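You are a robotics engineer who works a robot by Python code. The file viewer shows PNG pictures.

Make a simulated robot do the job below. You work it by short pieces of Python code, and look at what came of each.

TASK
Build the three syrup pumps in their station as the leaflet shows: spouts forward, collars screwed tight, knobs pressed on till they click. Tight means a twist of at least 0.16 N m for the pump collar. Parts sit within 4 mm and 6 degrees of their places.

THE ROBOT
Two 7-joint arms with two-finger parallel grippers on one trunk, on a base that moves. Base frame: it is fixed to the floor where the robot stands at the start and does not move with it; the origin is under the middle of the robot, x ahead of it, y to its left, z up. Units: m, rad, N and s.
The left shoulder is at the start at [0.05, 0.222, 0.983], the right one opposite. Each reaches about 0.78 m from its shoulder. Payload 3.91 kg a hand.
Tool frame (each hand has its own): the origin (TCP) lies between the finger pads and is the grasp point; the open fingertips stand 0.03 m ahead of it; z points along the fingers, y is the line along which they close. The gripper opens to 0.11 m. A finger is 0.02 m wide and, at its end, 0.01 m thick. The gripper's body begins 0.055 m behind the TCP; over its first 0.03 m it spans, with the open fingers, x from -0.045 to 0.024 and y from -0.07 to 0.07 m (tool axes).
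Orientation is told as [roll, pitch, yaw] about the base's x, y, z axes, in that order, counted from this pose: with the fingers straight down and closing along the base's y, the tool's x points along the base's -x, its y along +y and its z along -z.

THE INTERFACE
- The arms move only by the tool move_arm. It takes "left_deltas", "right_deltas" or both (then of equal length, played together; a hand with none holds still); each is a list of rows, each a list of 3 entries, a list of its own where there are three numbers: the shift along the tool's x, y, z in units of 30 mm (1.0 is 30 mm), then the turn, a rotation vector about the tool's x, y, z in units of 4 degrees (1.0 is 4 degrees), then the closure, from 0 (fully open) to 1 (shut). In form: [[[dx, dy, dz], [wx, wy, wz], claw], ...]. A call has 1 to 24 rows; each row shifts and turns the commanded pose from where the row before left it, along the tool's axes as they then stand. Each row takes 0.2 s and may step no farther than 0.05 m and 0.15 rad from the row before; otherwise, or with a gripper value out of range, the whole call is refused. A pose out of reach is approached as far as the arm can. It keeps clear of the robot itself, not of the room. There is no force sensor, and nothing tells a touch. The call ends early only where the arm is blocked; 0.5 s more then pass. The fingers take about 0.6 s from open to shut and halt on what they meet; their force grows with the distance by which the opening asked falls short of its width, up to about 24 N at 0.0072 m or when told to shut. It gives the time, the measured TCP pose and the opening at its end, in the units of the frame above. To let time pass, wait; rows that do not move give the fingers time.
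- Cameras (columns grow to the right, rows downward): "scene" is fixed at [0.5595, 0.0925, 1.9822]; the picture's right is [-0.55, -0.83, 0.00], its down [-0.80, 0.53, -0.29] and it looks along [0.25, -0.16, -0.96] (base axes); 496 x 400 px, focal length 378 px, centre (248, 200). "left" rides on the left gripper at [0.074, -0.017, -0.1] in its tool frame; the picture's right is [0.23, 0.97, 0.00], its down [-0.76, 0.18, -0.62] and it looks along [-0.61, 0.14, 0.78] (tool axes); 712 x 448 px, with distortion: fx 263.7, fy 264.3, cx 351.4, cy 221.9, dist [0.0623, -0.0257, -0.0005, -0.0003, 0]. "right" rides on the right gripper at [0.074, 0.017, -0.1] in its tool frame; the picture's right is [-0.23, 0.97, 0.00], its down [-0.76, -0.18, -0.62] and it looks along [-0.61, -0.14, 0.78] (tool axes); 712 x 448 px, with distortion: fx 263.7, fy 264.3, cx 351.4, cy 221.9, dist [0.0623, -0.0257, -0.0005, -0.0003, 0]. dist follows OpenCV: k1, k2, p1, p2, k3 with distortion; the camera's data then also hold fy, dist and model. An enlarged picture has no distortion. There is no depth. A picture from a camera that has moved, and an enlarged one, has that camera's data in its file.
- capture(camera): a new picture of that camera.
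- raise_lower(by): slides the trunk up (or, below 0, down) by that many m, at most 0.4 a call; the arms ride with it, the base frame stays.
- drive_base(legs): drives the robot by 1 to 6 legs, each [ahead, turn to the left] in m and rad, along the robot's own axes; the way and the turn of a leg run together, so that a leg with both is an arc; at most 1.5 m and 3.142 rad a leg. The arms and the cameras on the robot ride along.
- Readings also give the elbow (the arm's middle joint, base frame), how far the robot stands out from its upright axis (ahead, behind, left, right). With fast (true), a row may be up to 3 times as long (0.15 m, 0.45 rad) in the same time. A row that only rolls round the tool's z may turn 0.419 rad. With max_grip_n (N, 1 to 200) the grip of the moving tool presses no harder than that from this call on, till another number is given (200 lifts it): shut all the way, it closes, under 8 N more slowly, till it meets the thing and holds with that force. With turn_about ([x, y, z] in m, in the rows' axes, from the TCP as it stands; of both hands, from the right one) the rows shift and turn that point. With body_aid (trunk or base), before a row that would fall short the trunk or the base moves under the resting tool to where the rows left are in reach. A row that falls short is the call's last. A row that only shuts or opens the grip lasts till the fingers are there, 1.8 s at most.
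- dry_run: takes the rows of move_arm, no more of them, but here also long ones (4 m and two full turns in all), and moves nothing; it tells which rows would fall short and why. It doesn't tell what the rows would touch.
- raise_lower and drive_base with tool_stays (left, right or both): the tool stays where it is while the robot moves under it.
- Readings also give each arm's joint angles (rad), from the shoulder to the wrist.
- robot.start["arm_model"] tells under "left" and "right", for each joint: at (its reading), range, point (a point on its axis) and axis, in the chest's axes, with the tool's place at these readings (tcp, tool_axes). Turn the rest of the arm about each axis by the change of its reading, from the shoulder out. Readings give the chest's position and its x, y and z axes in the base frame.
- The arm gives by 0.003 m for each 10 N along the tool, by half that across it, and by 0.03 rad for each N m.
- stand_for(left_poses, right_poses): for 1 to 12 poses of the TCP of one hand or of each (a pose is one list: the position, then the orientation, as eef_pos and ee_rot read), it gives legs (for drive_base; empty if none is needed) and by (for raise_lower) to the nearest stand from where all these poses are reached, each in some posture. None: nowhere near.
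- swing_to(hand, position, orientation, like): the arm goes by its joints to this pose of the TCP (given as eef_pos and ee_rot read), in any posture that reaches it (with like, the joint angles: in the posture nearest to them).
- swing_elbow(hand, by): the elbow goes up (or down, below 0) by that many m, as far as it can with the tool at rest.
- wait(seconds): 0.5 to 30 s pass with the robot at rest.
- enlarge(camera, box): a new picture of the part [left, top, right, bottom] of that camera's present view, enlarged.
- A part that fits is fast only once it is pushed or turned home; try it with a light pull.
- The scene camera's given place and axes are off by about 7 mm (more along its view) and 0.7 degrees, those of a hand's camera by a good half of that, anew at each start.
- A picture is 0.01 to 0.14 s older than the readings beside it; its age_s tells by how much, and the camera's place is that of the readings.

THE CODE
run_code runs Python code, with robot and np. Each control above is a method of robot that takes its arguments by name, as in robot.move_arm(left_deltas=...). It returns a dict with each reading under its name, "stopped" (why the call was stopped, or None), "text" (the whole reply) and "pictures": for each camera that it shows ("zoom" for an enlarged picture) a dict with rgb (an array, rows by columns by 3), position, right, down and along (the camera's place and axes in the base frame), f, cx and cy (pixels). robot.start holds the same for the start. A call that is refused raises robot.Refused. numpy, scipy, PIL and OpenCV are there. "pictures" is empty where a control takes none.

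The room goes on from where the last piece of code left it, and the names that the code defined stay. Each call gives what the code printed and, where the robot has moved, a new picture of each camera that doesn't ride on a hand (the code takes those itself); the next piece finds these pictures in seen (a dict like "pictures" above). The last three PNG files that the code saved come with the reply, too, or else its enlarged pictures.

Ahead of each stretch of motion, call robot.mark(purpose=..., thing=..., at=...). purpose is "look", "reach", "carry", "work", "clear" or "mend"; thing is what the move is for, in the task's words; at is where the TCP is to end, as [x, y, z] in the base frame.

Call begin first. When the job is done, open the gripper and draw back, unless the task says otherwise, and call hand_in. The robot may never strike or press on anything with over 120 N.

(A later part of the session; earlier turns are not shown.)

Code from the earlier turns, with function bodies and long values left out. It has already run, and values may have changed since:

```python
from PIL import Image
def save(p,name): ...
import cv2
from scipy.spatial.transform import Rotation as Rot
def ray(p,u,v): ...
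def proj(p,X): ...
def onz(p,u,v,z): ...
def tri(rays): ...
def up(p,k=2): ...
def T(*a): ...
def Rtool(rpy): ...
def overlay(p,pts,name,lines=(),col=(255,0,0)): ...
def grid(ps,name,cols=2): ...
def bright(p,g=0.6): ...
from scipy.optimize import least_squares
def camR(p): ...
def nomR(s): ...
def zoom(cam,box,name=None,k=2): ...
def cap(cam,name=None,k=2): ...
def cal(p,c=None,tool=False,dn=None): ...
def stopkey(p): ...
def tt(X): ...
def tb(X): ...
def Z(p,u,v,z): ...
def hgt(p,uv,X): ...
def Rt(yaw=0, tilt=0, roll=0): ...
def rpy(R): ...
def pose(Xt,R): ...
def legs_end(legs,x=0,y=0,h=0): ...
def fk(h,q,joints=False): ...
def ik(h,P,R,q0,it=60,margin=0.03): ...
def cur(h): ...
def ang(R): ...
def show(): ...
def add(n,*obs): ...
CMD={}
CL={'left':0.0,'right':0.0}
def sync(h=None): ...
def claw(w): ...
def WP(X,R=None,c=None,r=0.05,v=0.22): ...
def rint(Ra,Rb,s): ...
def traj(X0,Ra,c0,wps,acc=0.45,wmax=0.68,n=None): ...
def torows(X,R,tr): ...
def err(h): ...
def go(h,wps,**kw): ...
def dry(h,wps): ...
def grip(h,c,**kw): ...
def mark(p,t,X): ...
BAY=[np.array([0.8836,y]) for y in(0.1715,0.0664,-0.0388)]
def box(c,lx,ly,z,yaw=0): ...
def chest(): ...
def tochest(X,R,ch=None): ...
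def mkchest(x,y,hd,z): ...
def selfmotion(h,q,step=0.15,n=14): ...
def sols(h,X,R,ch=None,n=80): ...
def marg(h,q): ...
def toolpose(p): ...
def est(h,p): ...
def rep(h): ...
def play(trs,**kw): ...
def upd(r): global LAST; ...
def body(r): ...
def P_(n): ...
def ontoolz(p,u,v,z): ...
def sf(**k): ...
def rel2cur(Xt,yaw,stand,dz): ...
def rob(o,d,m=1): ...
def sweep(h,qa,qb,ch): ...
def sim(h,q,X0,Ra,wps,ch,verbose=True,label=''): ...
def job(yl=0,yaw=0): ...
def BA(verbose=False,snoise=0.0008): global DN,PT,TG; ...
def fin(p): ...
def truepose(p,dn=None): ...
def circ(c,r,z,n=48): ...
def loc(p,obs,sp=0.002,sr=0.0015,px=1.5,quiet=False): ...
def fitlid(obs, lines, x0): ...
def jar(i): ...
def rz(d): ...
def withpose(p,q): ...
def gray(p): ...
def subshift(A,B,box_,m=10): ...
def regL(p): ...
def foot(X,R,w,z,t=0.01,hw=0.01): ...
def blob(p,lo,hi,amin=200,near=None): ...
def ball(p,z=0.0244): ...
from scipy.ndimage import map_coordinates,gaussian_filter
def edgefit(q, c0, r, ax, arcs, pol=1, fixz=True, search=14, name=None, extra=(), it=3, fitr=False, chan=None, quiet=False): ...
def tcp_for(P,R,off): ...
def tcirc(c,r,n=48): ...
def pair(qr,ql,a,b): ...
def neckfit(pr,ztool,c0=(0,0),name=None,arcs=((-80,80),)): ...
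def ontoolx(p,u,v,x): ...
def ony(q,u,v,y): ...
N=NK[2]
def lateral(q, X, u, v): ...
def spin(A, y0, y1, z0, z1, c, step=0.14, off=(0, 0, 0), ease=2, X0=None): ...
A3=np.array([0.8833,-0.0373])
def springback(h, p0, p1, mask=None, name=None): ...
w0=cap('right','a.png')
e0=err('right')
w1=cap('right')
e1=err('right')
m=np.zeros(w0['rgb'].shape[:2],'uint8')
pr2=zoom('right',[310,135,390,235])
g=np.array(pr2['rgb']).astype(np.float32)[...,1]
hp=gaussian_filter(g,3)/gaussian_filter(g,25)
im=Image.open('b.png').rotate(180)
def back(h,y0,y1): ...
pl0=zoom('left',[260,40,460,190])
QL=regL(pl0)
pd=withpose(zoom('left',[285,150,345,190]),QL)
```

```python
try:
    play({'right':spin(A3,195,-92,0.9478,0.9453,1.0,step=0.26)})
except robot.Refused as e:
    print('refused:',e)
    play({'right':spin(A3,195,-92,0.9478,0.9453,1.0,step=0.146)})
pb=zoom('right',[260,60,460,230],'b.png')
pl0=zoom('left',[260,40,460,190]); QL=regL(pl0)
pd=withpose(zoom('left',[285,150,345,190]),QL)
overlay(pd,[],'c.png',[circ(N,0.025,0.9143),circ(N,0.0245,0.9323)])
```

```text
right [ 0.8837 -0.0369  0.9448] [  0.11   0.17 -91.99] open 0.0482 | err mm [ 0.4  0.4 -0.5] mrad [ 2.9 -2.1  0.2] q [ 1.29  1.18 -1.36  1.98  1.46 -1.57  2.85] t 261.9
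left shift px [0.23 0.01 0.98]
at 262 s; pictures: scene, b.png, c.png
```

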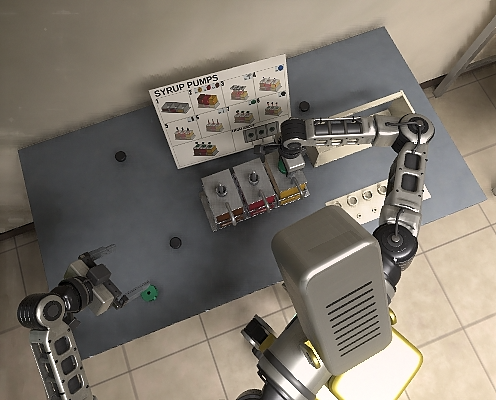

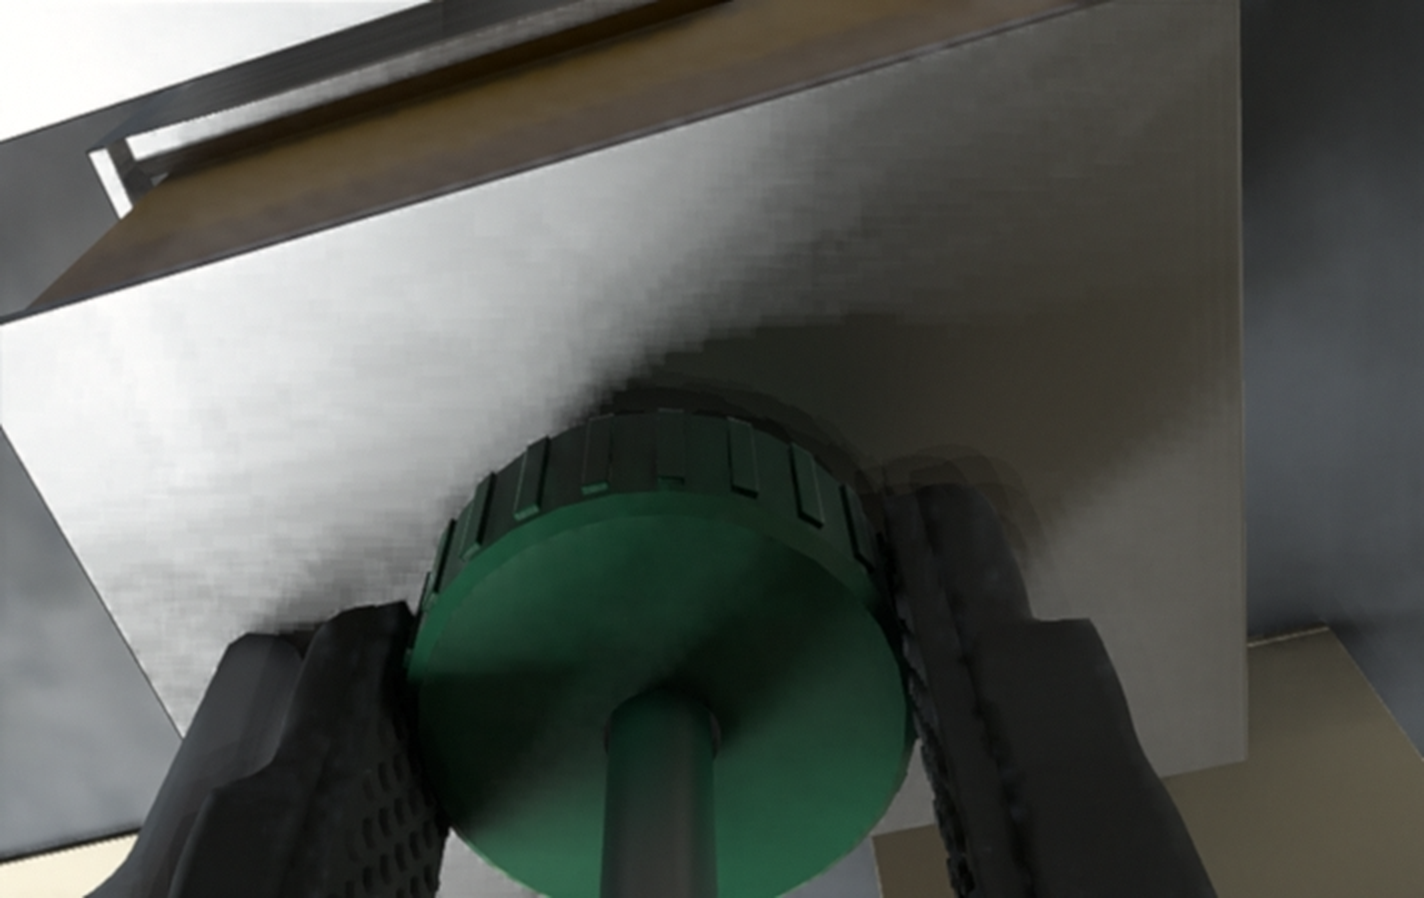

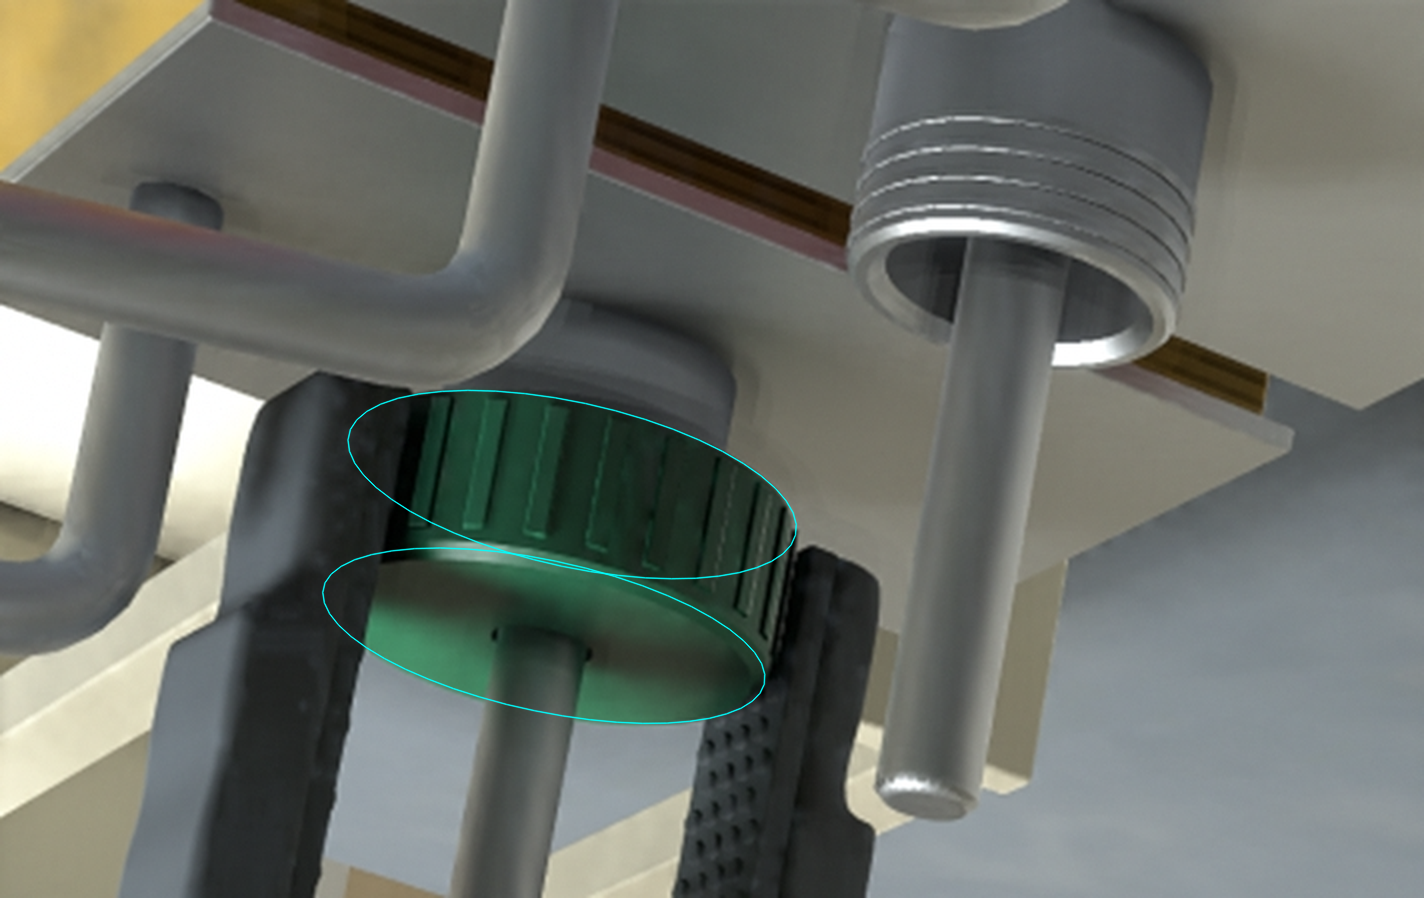

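```python
def back(h,y0,y1,z=None,A=None):
    X=CMD[h][0]; z=X[2] if z is None else z; A=X if A is None else A
    return play({h:spin(A,y0,y1,X[2],z,CL[h],step=0.40,ease=1,X0=X)})
grip('right',claw(0.0565))
back('right',-92,232,0.9478)
grip('right',1.0,max_grip_n=8)
pa=zoom('right',[260,60,460,230],'a.png')
play({'right':spin(A3,232,-92,0.9478,0.9451,1.0,step=0.26)})
pb=zoom('right',[260,60,460,230],'b.png')
pl0=zoom('left',[260,40,460,190]); QL=regL(pl0)
pd=withpose(zoom('left',[285,150,345,190]),QL)
overlay(pd,[],'c.png',[circ(N,0.025,0.9119),circ(N,0.0245,0.9299)])
```

```text
right [ 0.8839 -0.0371  0.9449] [  0.11   0.17 -91.99] open 0.0561 | err mm [ 0.6  0.2 -0.4] mrad [ 2.9 -2.1  0.2] q [ 1.29  1.18 -1.35  1.98  1.46 -1.57  2.85] t 262.4
right [ 0.885  -0.035   0.9479] [  -0.11    0.06 -127.74] open 0.0561 | err mm [1.7 2.3 0.1] mrad [2.  1.  4.5] q [ 1.41  1.18 -1.47  1.98  1.5  -1.55 -2.8 ] t 266.0
right [ 0.8848 -0.0366  0.9475] [   0.     -0.11 -127.69] open 0.0491 | err mm [ 1.5  0.7 -0.3] mrad [-1.6  1.2  5.5] q [ 1.41  1.19 -1.47  1.98  1.5  -1.55 -2.81] t 266.9
right [ 0.8835 -0.0378  0.9458] [ -0.06   0.11 -91.88] open 0.0489 | err mm [ 0.2 -0.5  0.7] mrad [2.  0.9 2.2] q [ 1.32  1.19 -1.38  1.98  1.47 -1.57  2.85] t 272.1
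left shift px [0.03 0.02 0.99]
at 272 s; pictures: scene, a.png, b.png, c.png
```

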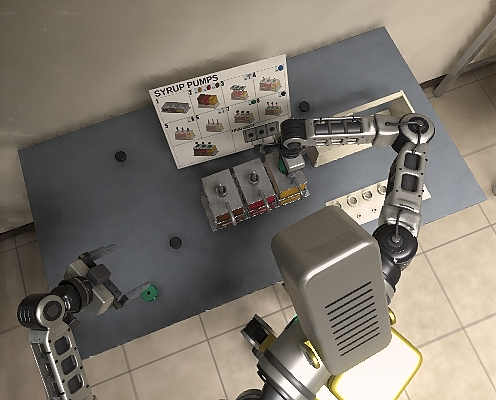

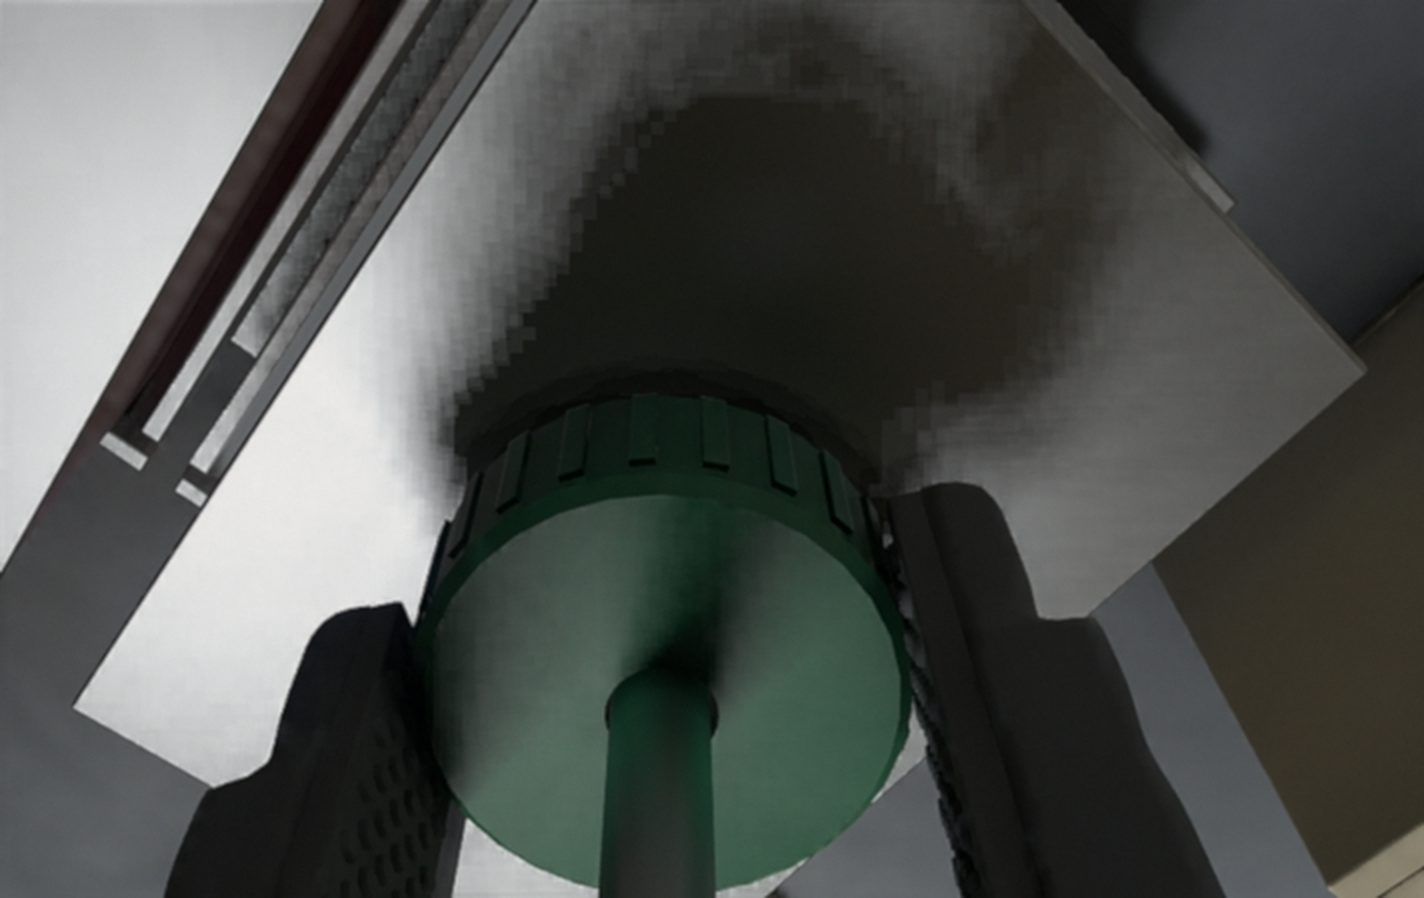

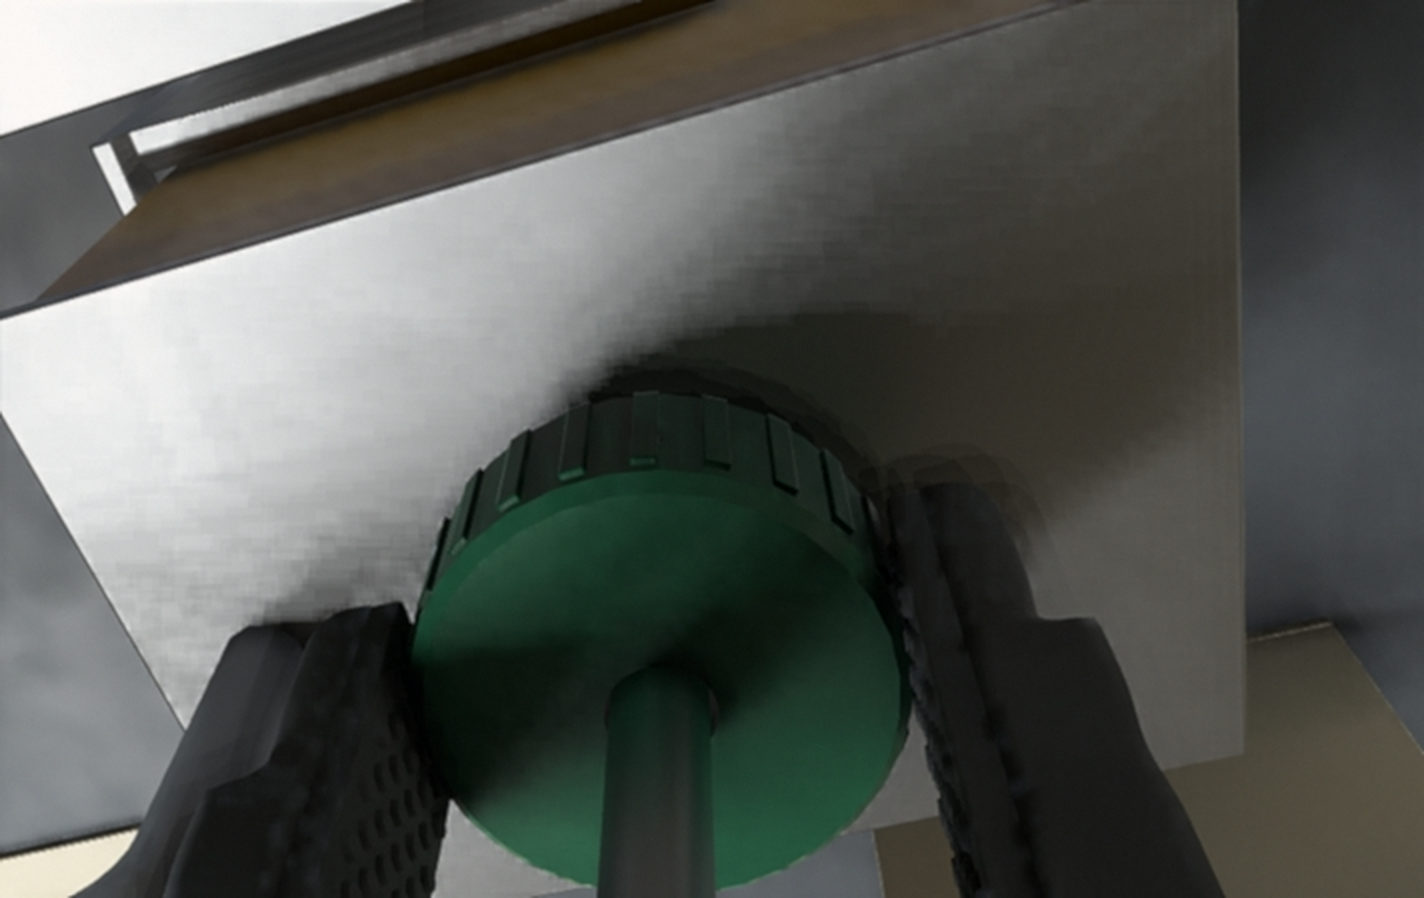

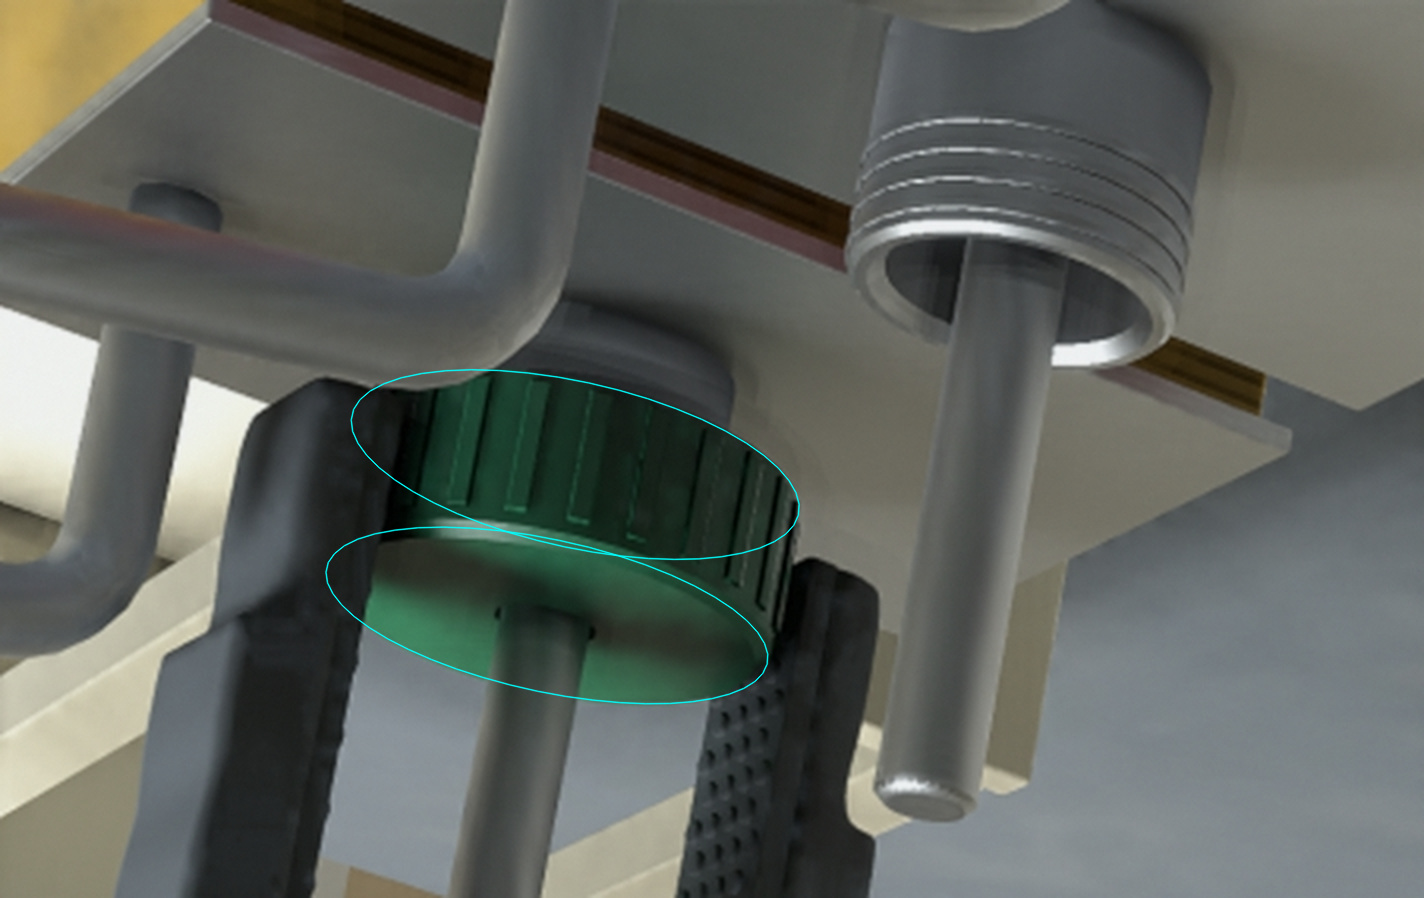

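```python
grip('right',claw(0.0565))
back('right',-92,232,0.9468)
grip('right',1.0,max_grip_n=8)
pa=zoom('right',[300,125,410,180],'a.png')
play({'right':spin(A3,232,74,0.9468,0.9455,1.0,step=0.22)})
pb=zoom('right',[300,125,410,180],'b.png')
pl0=zoom('left',[260,40,460,190]); QL=regL(pl0)
pd=withpose(zoom('left',[285,150,345,190]),QL)
overlay(pd,[],'c.png',[circ(N,0.025,0.9106),circ(N,0.0245,0.9286)])
```

```text
right [ 0.887  -0.0369  0.9453] [ -0.23   0.17 -92.11] open 0.0571 | err mm [3.7 0.4 0.2] mrad [ 3.1  3.9 -1.8] q [ 1.32  1.19 -1.38  1.98  1.47 -1.57  2.85] t 272.4
right [ 0.8836 -0.0346  0.9471] [   0.11   -0.11 -127.74] open 0.0571 | err mm [0.3 2.7 0.3] mrad [-2.8 -0.4  4.5] q [ 1.34  1.18 -1.41  1.98  1.47 -1.56 -2.8 ] t 276.0
right [ 0.8847 -0.0361  0.9487] [   0.06   -0.17 -127.46] open 0.0495 | err mm [1.4 1.2 1.9] mrad [-3.   1.   9.5] q [ 1.34  1.18 -1.41  1.98  1.47 -1.56 -2.81] t 276.9
right [ 0.8843 -0.0348  0.947 ] [-0.06  0.   74.8 ] open 0.049 | err mm [1.  2.5 1.5] mrad [-0.3 -1.  13.9] q [ 1.31  1.18 -1.37  1.98  1.46 -1.57 -0.05] t 280.5
left shift px [ 0.18 -0.04  0.98]
at 281 s; pictures: scene, a.png, b.png, c.png
```

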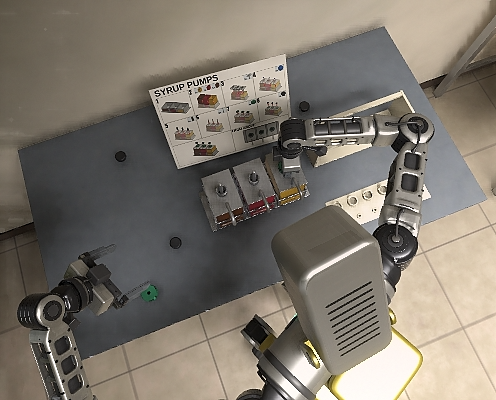

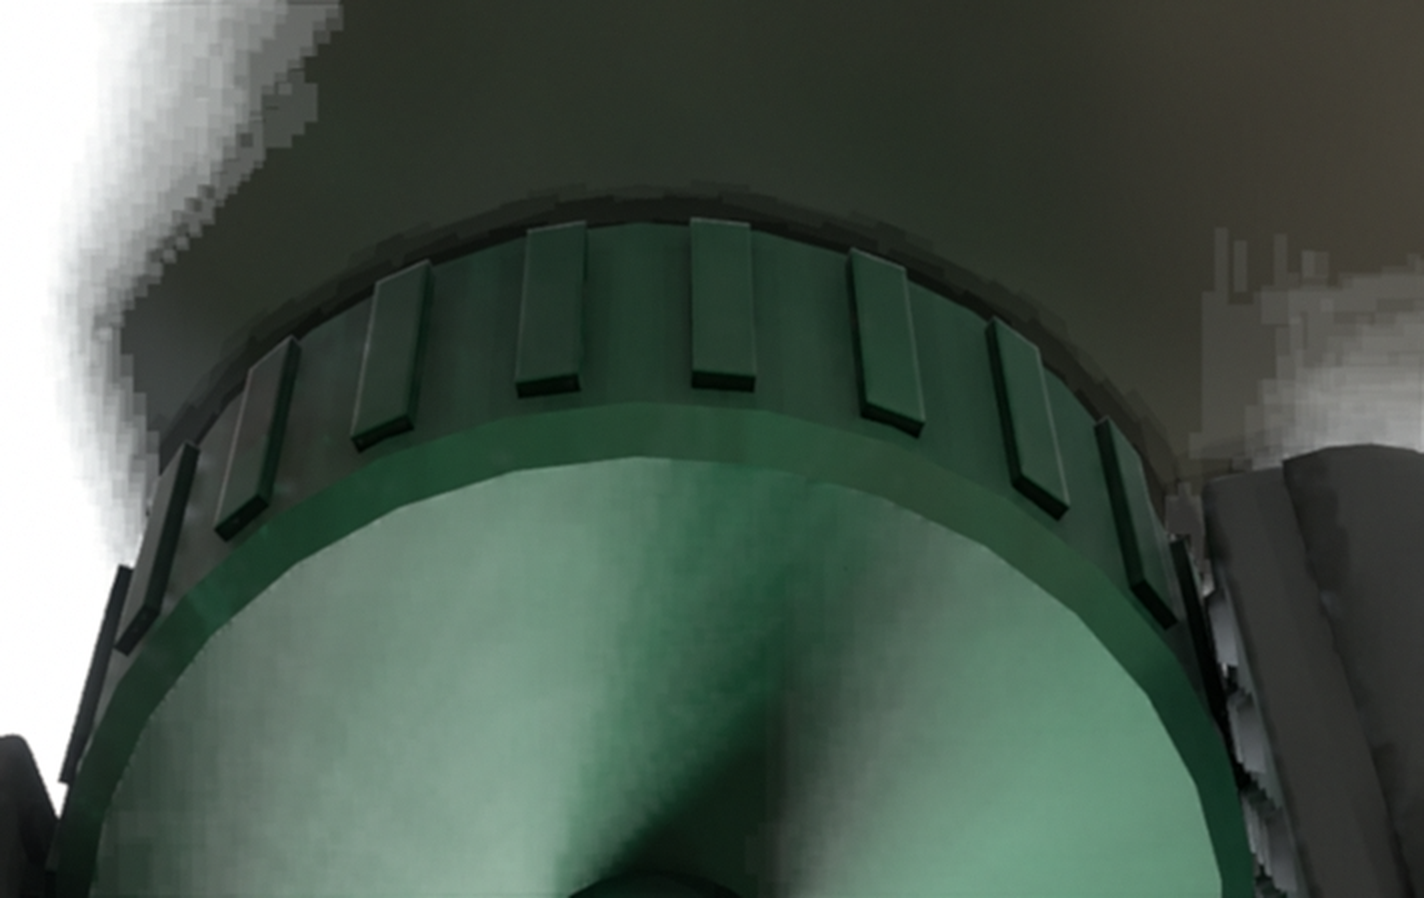

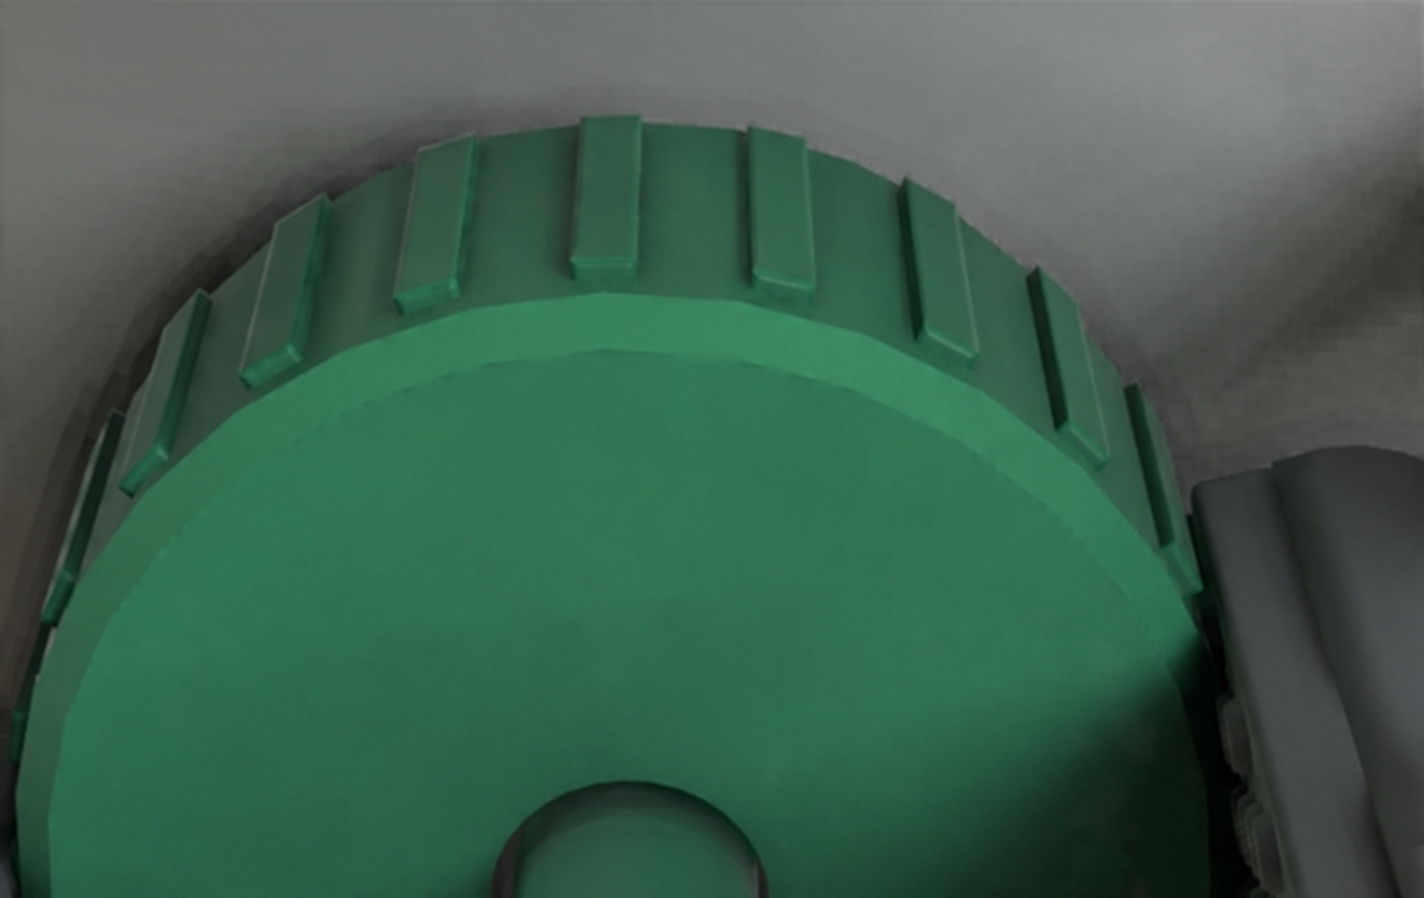

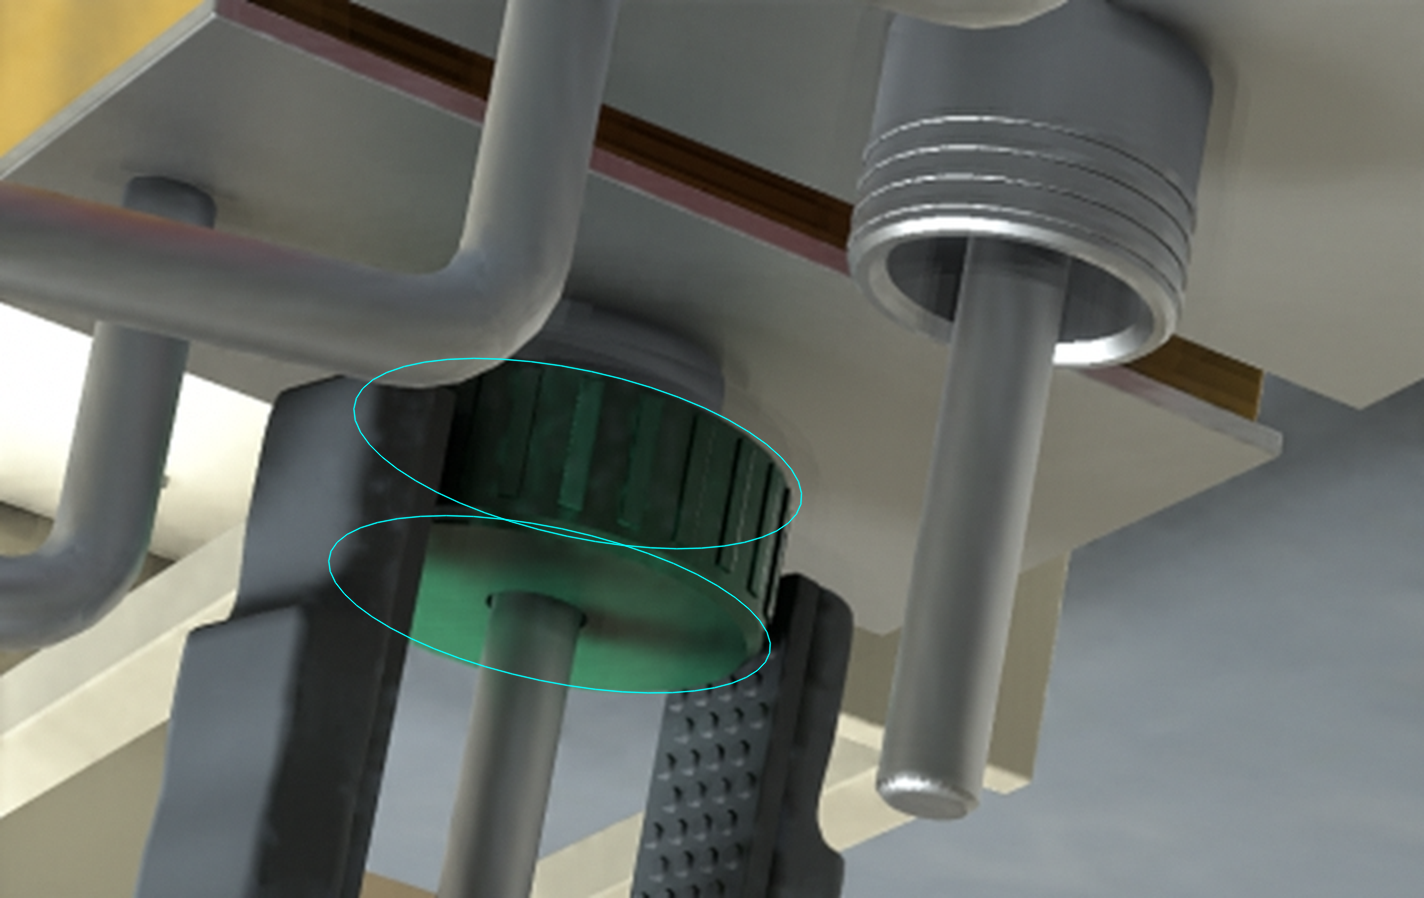

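```python
for k in PT: print(k,np.round(tt(PT[k]),4),end='; ')
print()
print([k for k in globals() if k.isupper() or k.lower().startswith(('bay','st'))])
ps=zoom('scene',[195,140,315,236],'a.png',k=3)
w0=cap('right','b.png')
```

```text
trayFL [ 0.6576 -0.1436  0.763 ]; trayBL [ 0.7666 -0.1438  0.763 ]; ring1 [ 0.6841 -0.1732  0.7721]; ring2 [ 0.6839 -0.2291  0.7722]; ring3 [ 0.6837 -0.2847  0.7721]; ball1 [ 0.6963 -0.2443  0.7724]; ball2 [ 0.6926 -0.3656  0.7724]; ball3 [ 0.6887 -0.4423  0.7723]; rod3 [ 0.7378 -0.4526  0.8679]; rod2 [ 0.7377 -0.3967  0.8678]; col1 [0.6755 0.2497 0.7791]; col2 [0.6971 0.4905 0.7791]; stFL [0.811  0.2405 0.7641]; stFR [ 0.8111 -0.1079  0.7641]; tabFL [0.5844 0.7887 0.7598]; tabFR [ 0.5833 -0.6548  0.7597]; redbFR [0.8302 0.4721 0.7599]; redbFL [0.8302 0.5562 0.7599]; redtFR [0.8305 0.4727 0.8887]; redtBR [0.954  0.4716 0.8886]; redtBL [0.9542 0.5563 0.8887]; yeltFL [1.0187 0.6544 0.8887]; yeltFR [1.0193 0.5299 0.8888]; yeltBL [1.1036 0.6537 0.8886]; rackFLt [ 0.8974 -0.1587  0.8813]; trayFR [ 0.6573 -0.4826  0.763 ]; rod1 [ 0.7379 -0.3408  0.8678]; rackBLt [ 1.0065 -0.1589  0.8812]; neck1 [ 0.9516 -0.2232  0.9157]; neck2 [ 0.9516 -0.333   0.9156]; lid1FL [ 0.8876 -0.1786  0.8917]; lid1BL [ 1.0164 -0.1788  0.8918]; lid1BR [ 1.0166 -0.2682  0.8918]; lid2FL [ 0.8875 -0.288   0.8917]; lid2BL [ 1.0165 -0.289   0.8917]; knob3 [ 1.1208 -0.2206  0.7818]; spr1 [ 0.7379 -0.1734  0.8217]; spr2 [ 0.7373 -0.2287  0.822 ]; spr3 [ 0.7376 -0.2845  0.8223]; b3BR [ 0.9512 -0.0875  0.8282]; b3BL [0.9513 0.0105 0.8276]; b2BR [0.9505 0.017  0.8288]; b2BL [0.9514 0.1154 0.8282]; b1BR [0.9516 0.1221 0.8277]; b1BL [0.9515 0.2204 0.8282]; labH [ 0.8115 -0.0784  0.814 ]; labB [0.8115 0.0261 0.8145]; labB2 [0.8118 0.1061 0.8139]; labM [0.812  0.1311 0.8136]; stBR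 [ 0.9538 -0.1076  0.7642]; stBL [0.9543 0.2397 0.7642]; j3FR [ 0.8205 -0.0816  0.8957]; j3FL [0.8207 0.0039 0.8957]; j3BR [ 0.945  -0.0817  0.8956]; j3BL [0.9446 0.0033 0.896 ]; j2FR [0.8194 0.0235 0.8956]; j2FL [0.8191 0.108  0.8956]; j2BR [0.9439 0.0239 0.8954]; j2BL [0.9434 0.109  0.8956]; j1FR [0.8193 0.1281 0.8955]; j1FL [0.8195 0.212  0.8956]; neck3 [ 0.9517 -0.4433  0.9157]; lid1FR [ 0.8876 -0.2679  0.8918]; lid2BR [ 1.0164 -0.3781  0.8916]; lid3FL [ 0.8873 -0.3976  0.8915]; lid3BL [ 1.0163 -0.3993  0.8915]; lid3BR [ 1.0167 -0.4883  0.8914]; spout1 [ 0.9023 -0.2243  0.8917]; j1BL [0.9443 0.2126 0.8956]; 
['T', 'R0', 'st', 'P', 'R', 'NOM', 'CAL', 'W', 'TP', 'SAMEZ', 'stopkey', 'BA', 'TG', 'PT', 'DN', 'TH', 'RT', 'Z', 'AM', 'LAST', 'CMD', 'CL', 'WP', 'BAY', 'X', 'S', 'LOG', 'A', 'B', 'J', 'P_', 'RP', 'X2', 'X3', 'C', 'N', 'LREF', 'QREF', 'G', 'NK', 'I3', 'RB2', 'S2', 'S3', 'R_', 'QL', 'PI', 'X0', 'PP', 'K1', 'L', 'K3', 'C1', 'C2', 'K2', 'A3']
at 281 s; pictures: a.png, b.png
```

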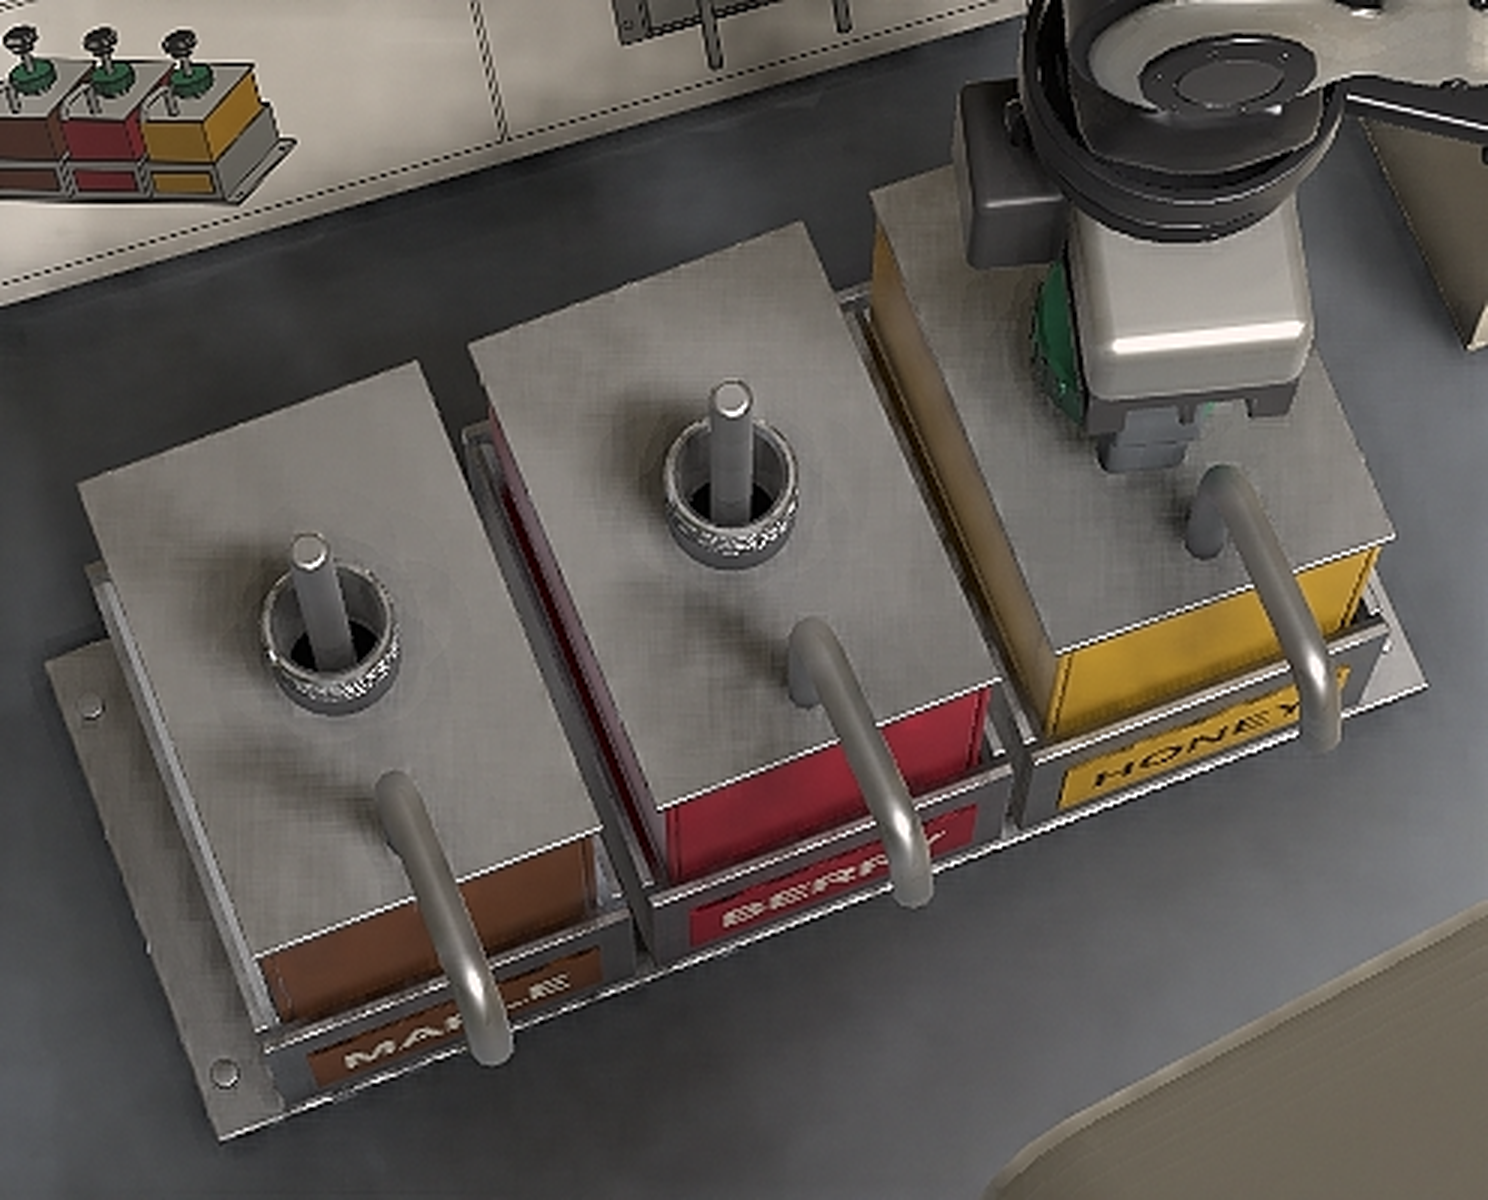

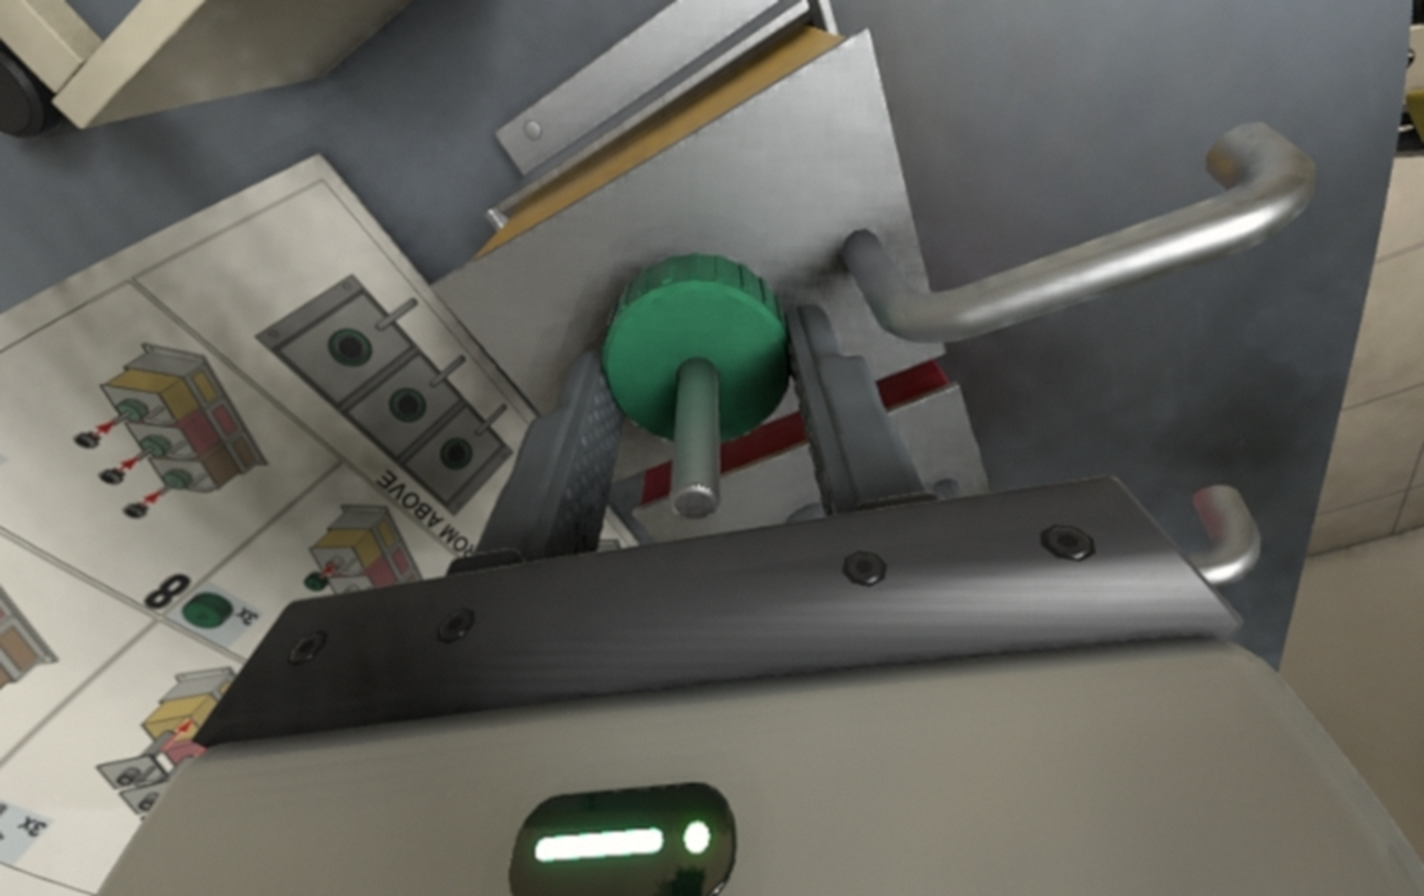

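```python
print(BAY)
def lidfit(p,pts,z=0.8986):
    M={'FL':(-0.0645,0.045),'FR':(-0.0645,-0.045),'BL':(0.0645,0.045),'BR':(0.0645,-0.045)}
    Q=np.array([Z(p,*uv,z)[:2] for uv in pts.values()]); Mm=np.array([M[k] for k in pts])
    s=least_squares(lambda x:((Mm@np.array([[np.cos(x[2]),np.sin(x[2])],[-np.sin(x[2]),np.cos(x[2])]])+x[:2])-Q).ravel(),[0.88,0,0])
    return np.round(s.x[:2],4),round(np.degrees(s.x[2]),2),np.round(np.abs(s.fun).max()*1000,1)
print(lidfit(ps,dict(FL=(255,957),FR=(600,827),BL=(80,486),BR=(417,361))))
print(lidfit(ps,dict(FL=(658,807),FR=(1000,680),BL=(469,344),BR=(802,222))))
print(lidfit(ps,dict(FL=(1056,653),FR=(1394,535),BL=(870,191))))
```

```text
[array([0.8836, 0.1715]), array([0.8836, 0.0664]), array([ 0.8836, -0.0388])]
(array([0.8823, 0.1701]), np.float64(0.03), np.float64(1.1))
(array([0.8821, 0.0673]), np.float64(0.2), np.float64(0.7))
(array([ 0.8825, -0.0387]), np.float64(-1.63), np.float64(0.9))
at 281 s; pictures: none, as the robot has not moved
```

```python
mark('clear','pump collar 1',CMD['right'][0])
e0=err('right')
grip('right',claw(0.0565))
w1=cap('right'); e1=err('right')
m=np.zeros(w0['rgb'].shape[:2],'uint8'); m[:570,:480]=255; m[:400,950:]=255; m[:100,480:700]=255
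fa,fb=springback('right',w0,w1,m,'b.png')
def relpose(p0,a,b,depthfun):
    q=cal(p0); X=np.array([depthfun(q,*uv) for uv in a])
    Xt,_=toolpose(p0); c=tb(Xt)
    def res(x):
        Rr=Rot.from_rotvec(x[3:]).as_matrix(); q2=dict(q); q2['position']=c+Rr@(q['position']-c)+x[:3]
        for k in('right','down','along'): q2[k]=Rr@q[k]
        return np.concatenate([(proj(q2,X)-(b+0.5)).ravel(),x[:3]/0.003])
    X=np.array([depthfun(q,u+0.5,v+0.5) for u,v in a])
    s=least_squares(res,np.zeros(6),x_scale=1e-3,loss='cauchy',f_scale=0.4); J=s.jac; sd=np.sqrt(np.diag(np.linalg.inv(J.T@J)))*0.4
    print('shift mm',np.round(tt(s.x[:3])*1000,2),'turn mrad',np.round(tt(s.x[3:])*1000,1),'sd',np.round(sd*1000,1),'med res',np.round(np.median(np.abs(s.fun)),2),len(a))
def dep(q,u,v):
    o,d=ray(q,u,v); ot,dt=tt(o),tt(d); t=(0.76-ot[2])/dt[2] if dt[2]<-0.05 else 2.0
    X=ot+t*dt
    if X[0]<0.584: t=min(2.5,(0-ot[2])/min(dt[2],-0.05))
    elif X[0]>1.035 and -0.14<X[1]<0.6:
        n=np.array([-0.866,0,0.5]); t=((np.array([1.035,0,0.76])-ot)@n)/(dt@n)
    return o+t*d
relpose(w0,fa,fb,dep); print(e0,e1)
```

```text
right [ 0.8832 -0.0374  0.9445] [-0.11 -0.06 74.22] open 0.0566 | err mm [-0.1 -0.1 -1. ] mrad [ 0.4 -2.2  3.9] q [ 1.31  1.19 -1.38  1.99  1.46 -1.57 -0.04] t 281.1
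shift mm [-0.94 -2.44 -1.72] turn mrad [ 4.4 -2.4 -3.9] sd [0.1 0.1 0.1 0.4 0.4 0.3] med res 0.34 144
(array([0.9885, 2.4636, 1.5   ]), array([-0.2689, -0.9632, 13.9114])) (array([-0.0957, -0.1199, -1.    ]), array([ 0.4143, -2.1974,  3.9104]))
at 281 s; pictures: scene, b.png
```

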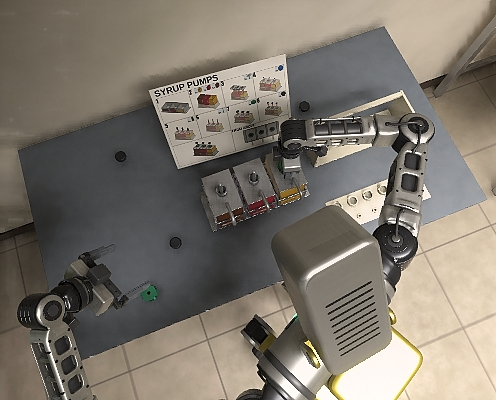

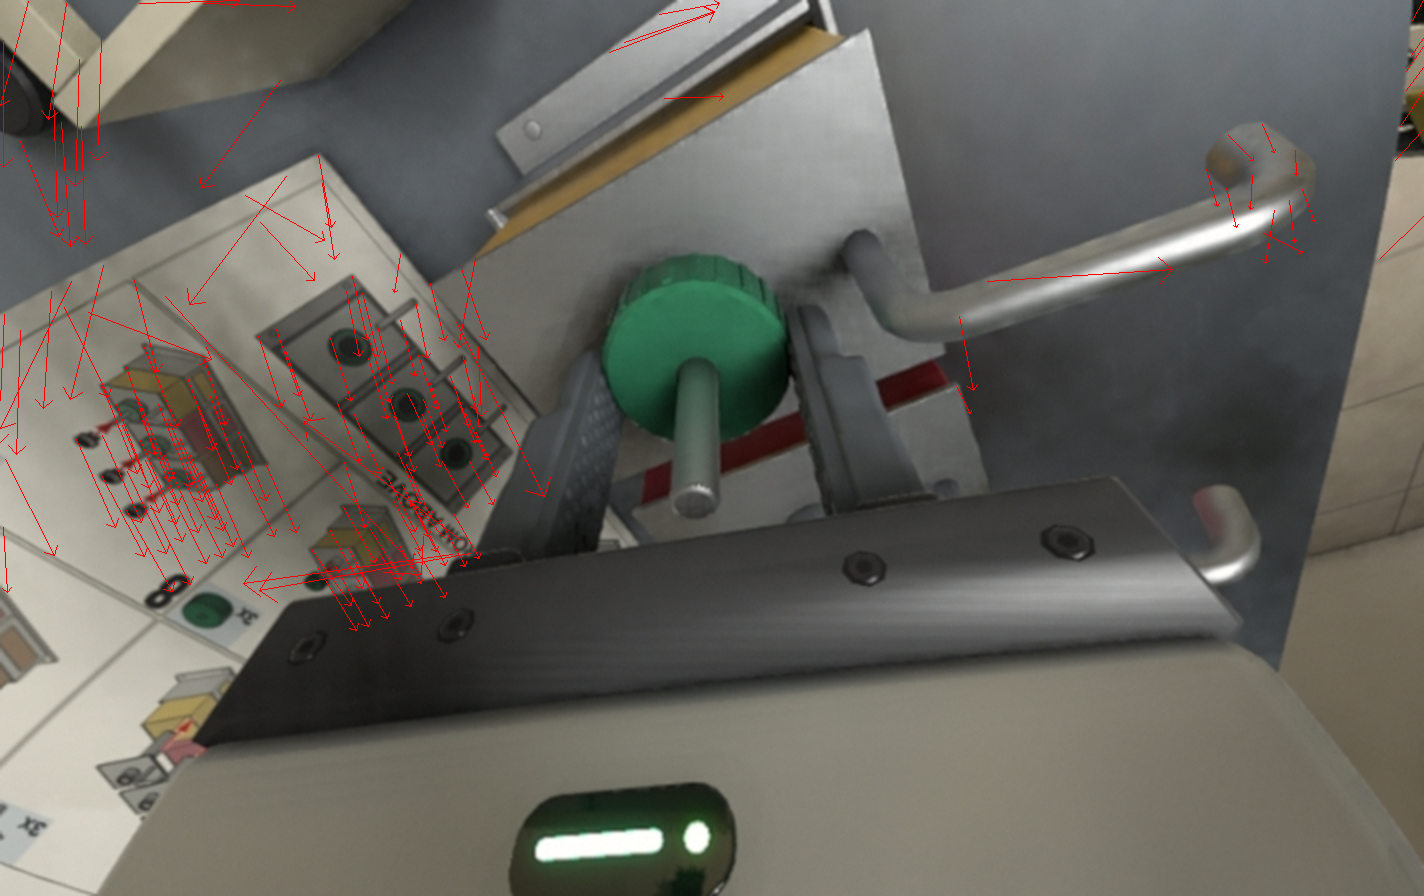

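```python
mark('work','pump collar 1',CMD['right'][0])
l0=zoom('left',[290,155,335,185],'a.png')
A3=np.array([0.8828,-0.0383])
grip('right',1.0,max_grip_n=12)
play({'right':spin(A3,74,52,0.9455,0.9455,1.0,step=0.09,ease=1,X0=CMD['right'][0])})
l1=zoom('left',[290,155,335,185],'b.png')
pb=zoom('right',[300,125,410,180],'c.png')
```

```text
right [ 0.8833 -0.0373  0.9445] [ 0.   -0.06 74.17] open 0.0488 | err mm [-0. -0. -1.] mrad [ 1.  -0.3  2.9] q [ 1.31  1.19 -1.38  1.99  1.46 -1.57 -0.04] t 281.9
right [ 0.8852 -0.0368  0.9465] [ 0.    0.11 52.57] open 0.0491 | err mm [2.4 1.5 1. ] mrad [-1.6  1.2  9.9] q [ 1.3   1.18 -1.35  1.98  1.46 -1.58  0.33] t 283.4
at 283 s; pictures: scene, a.png, b.png, c.png
```

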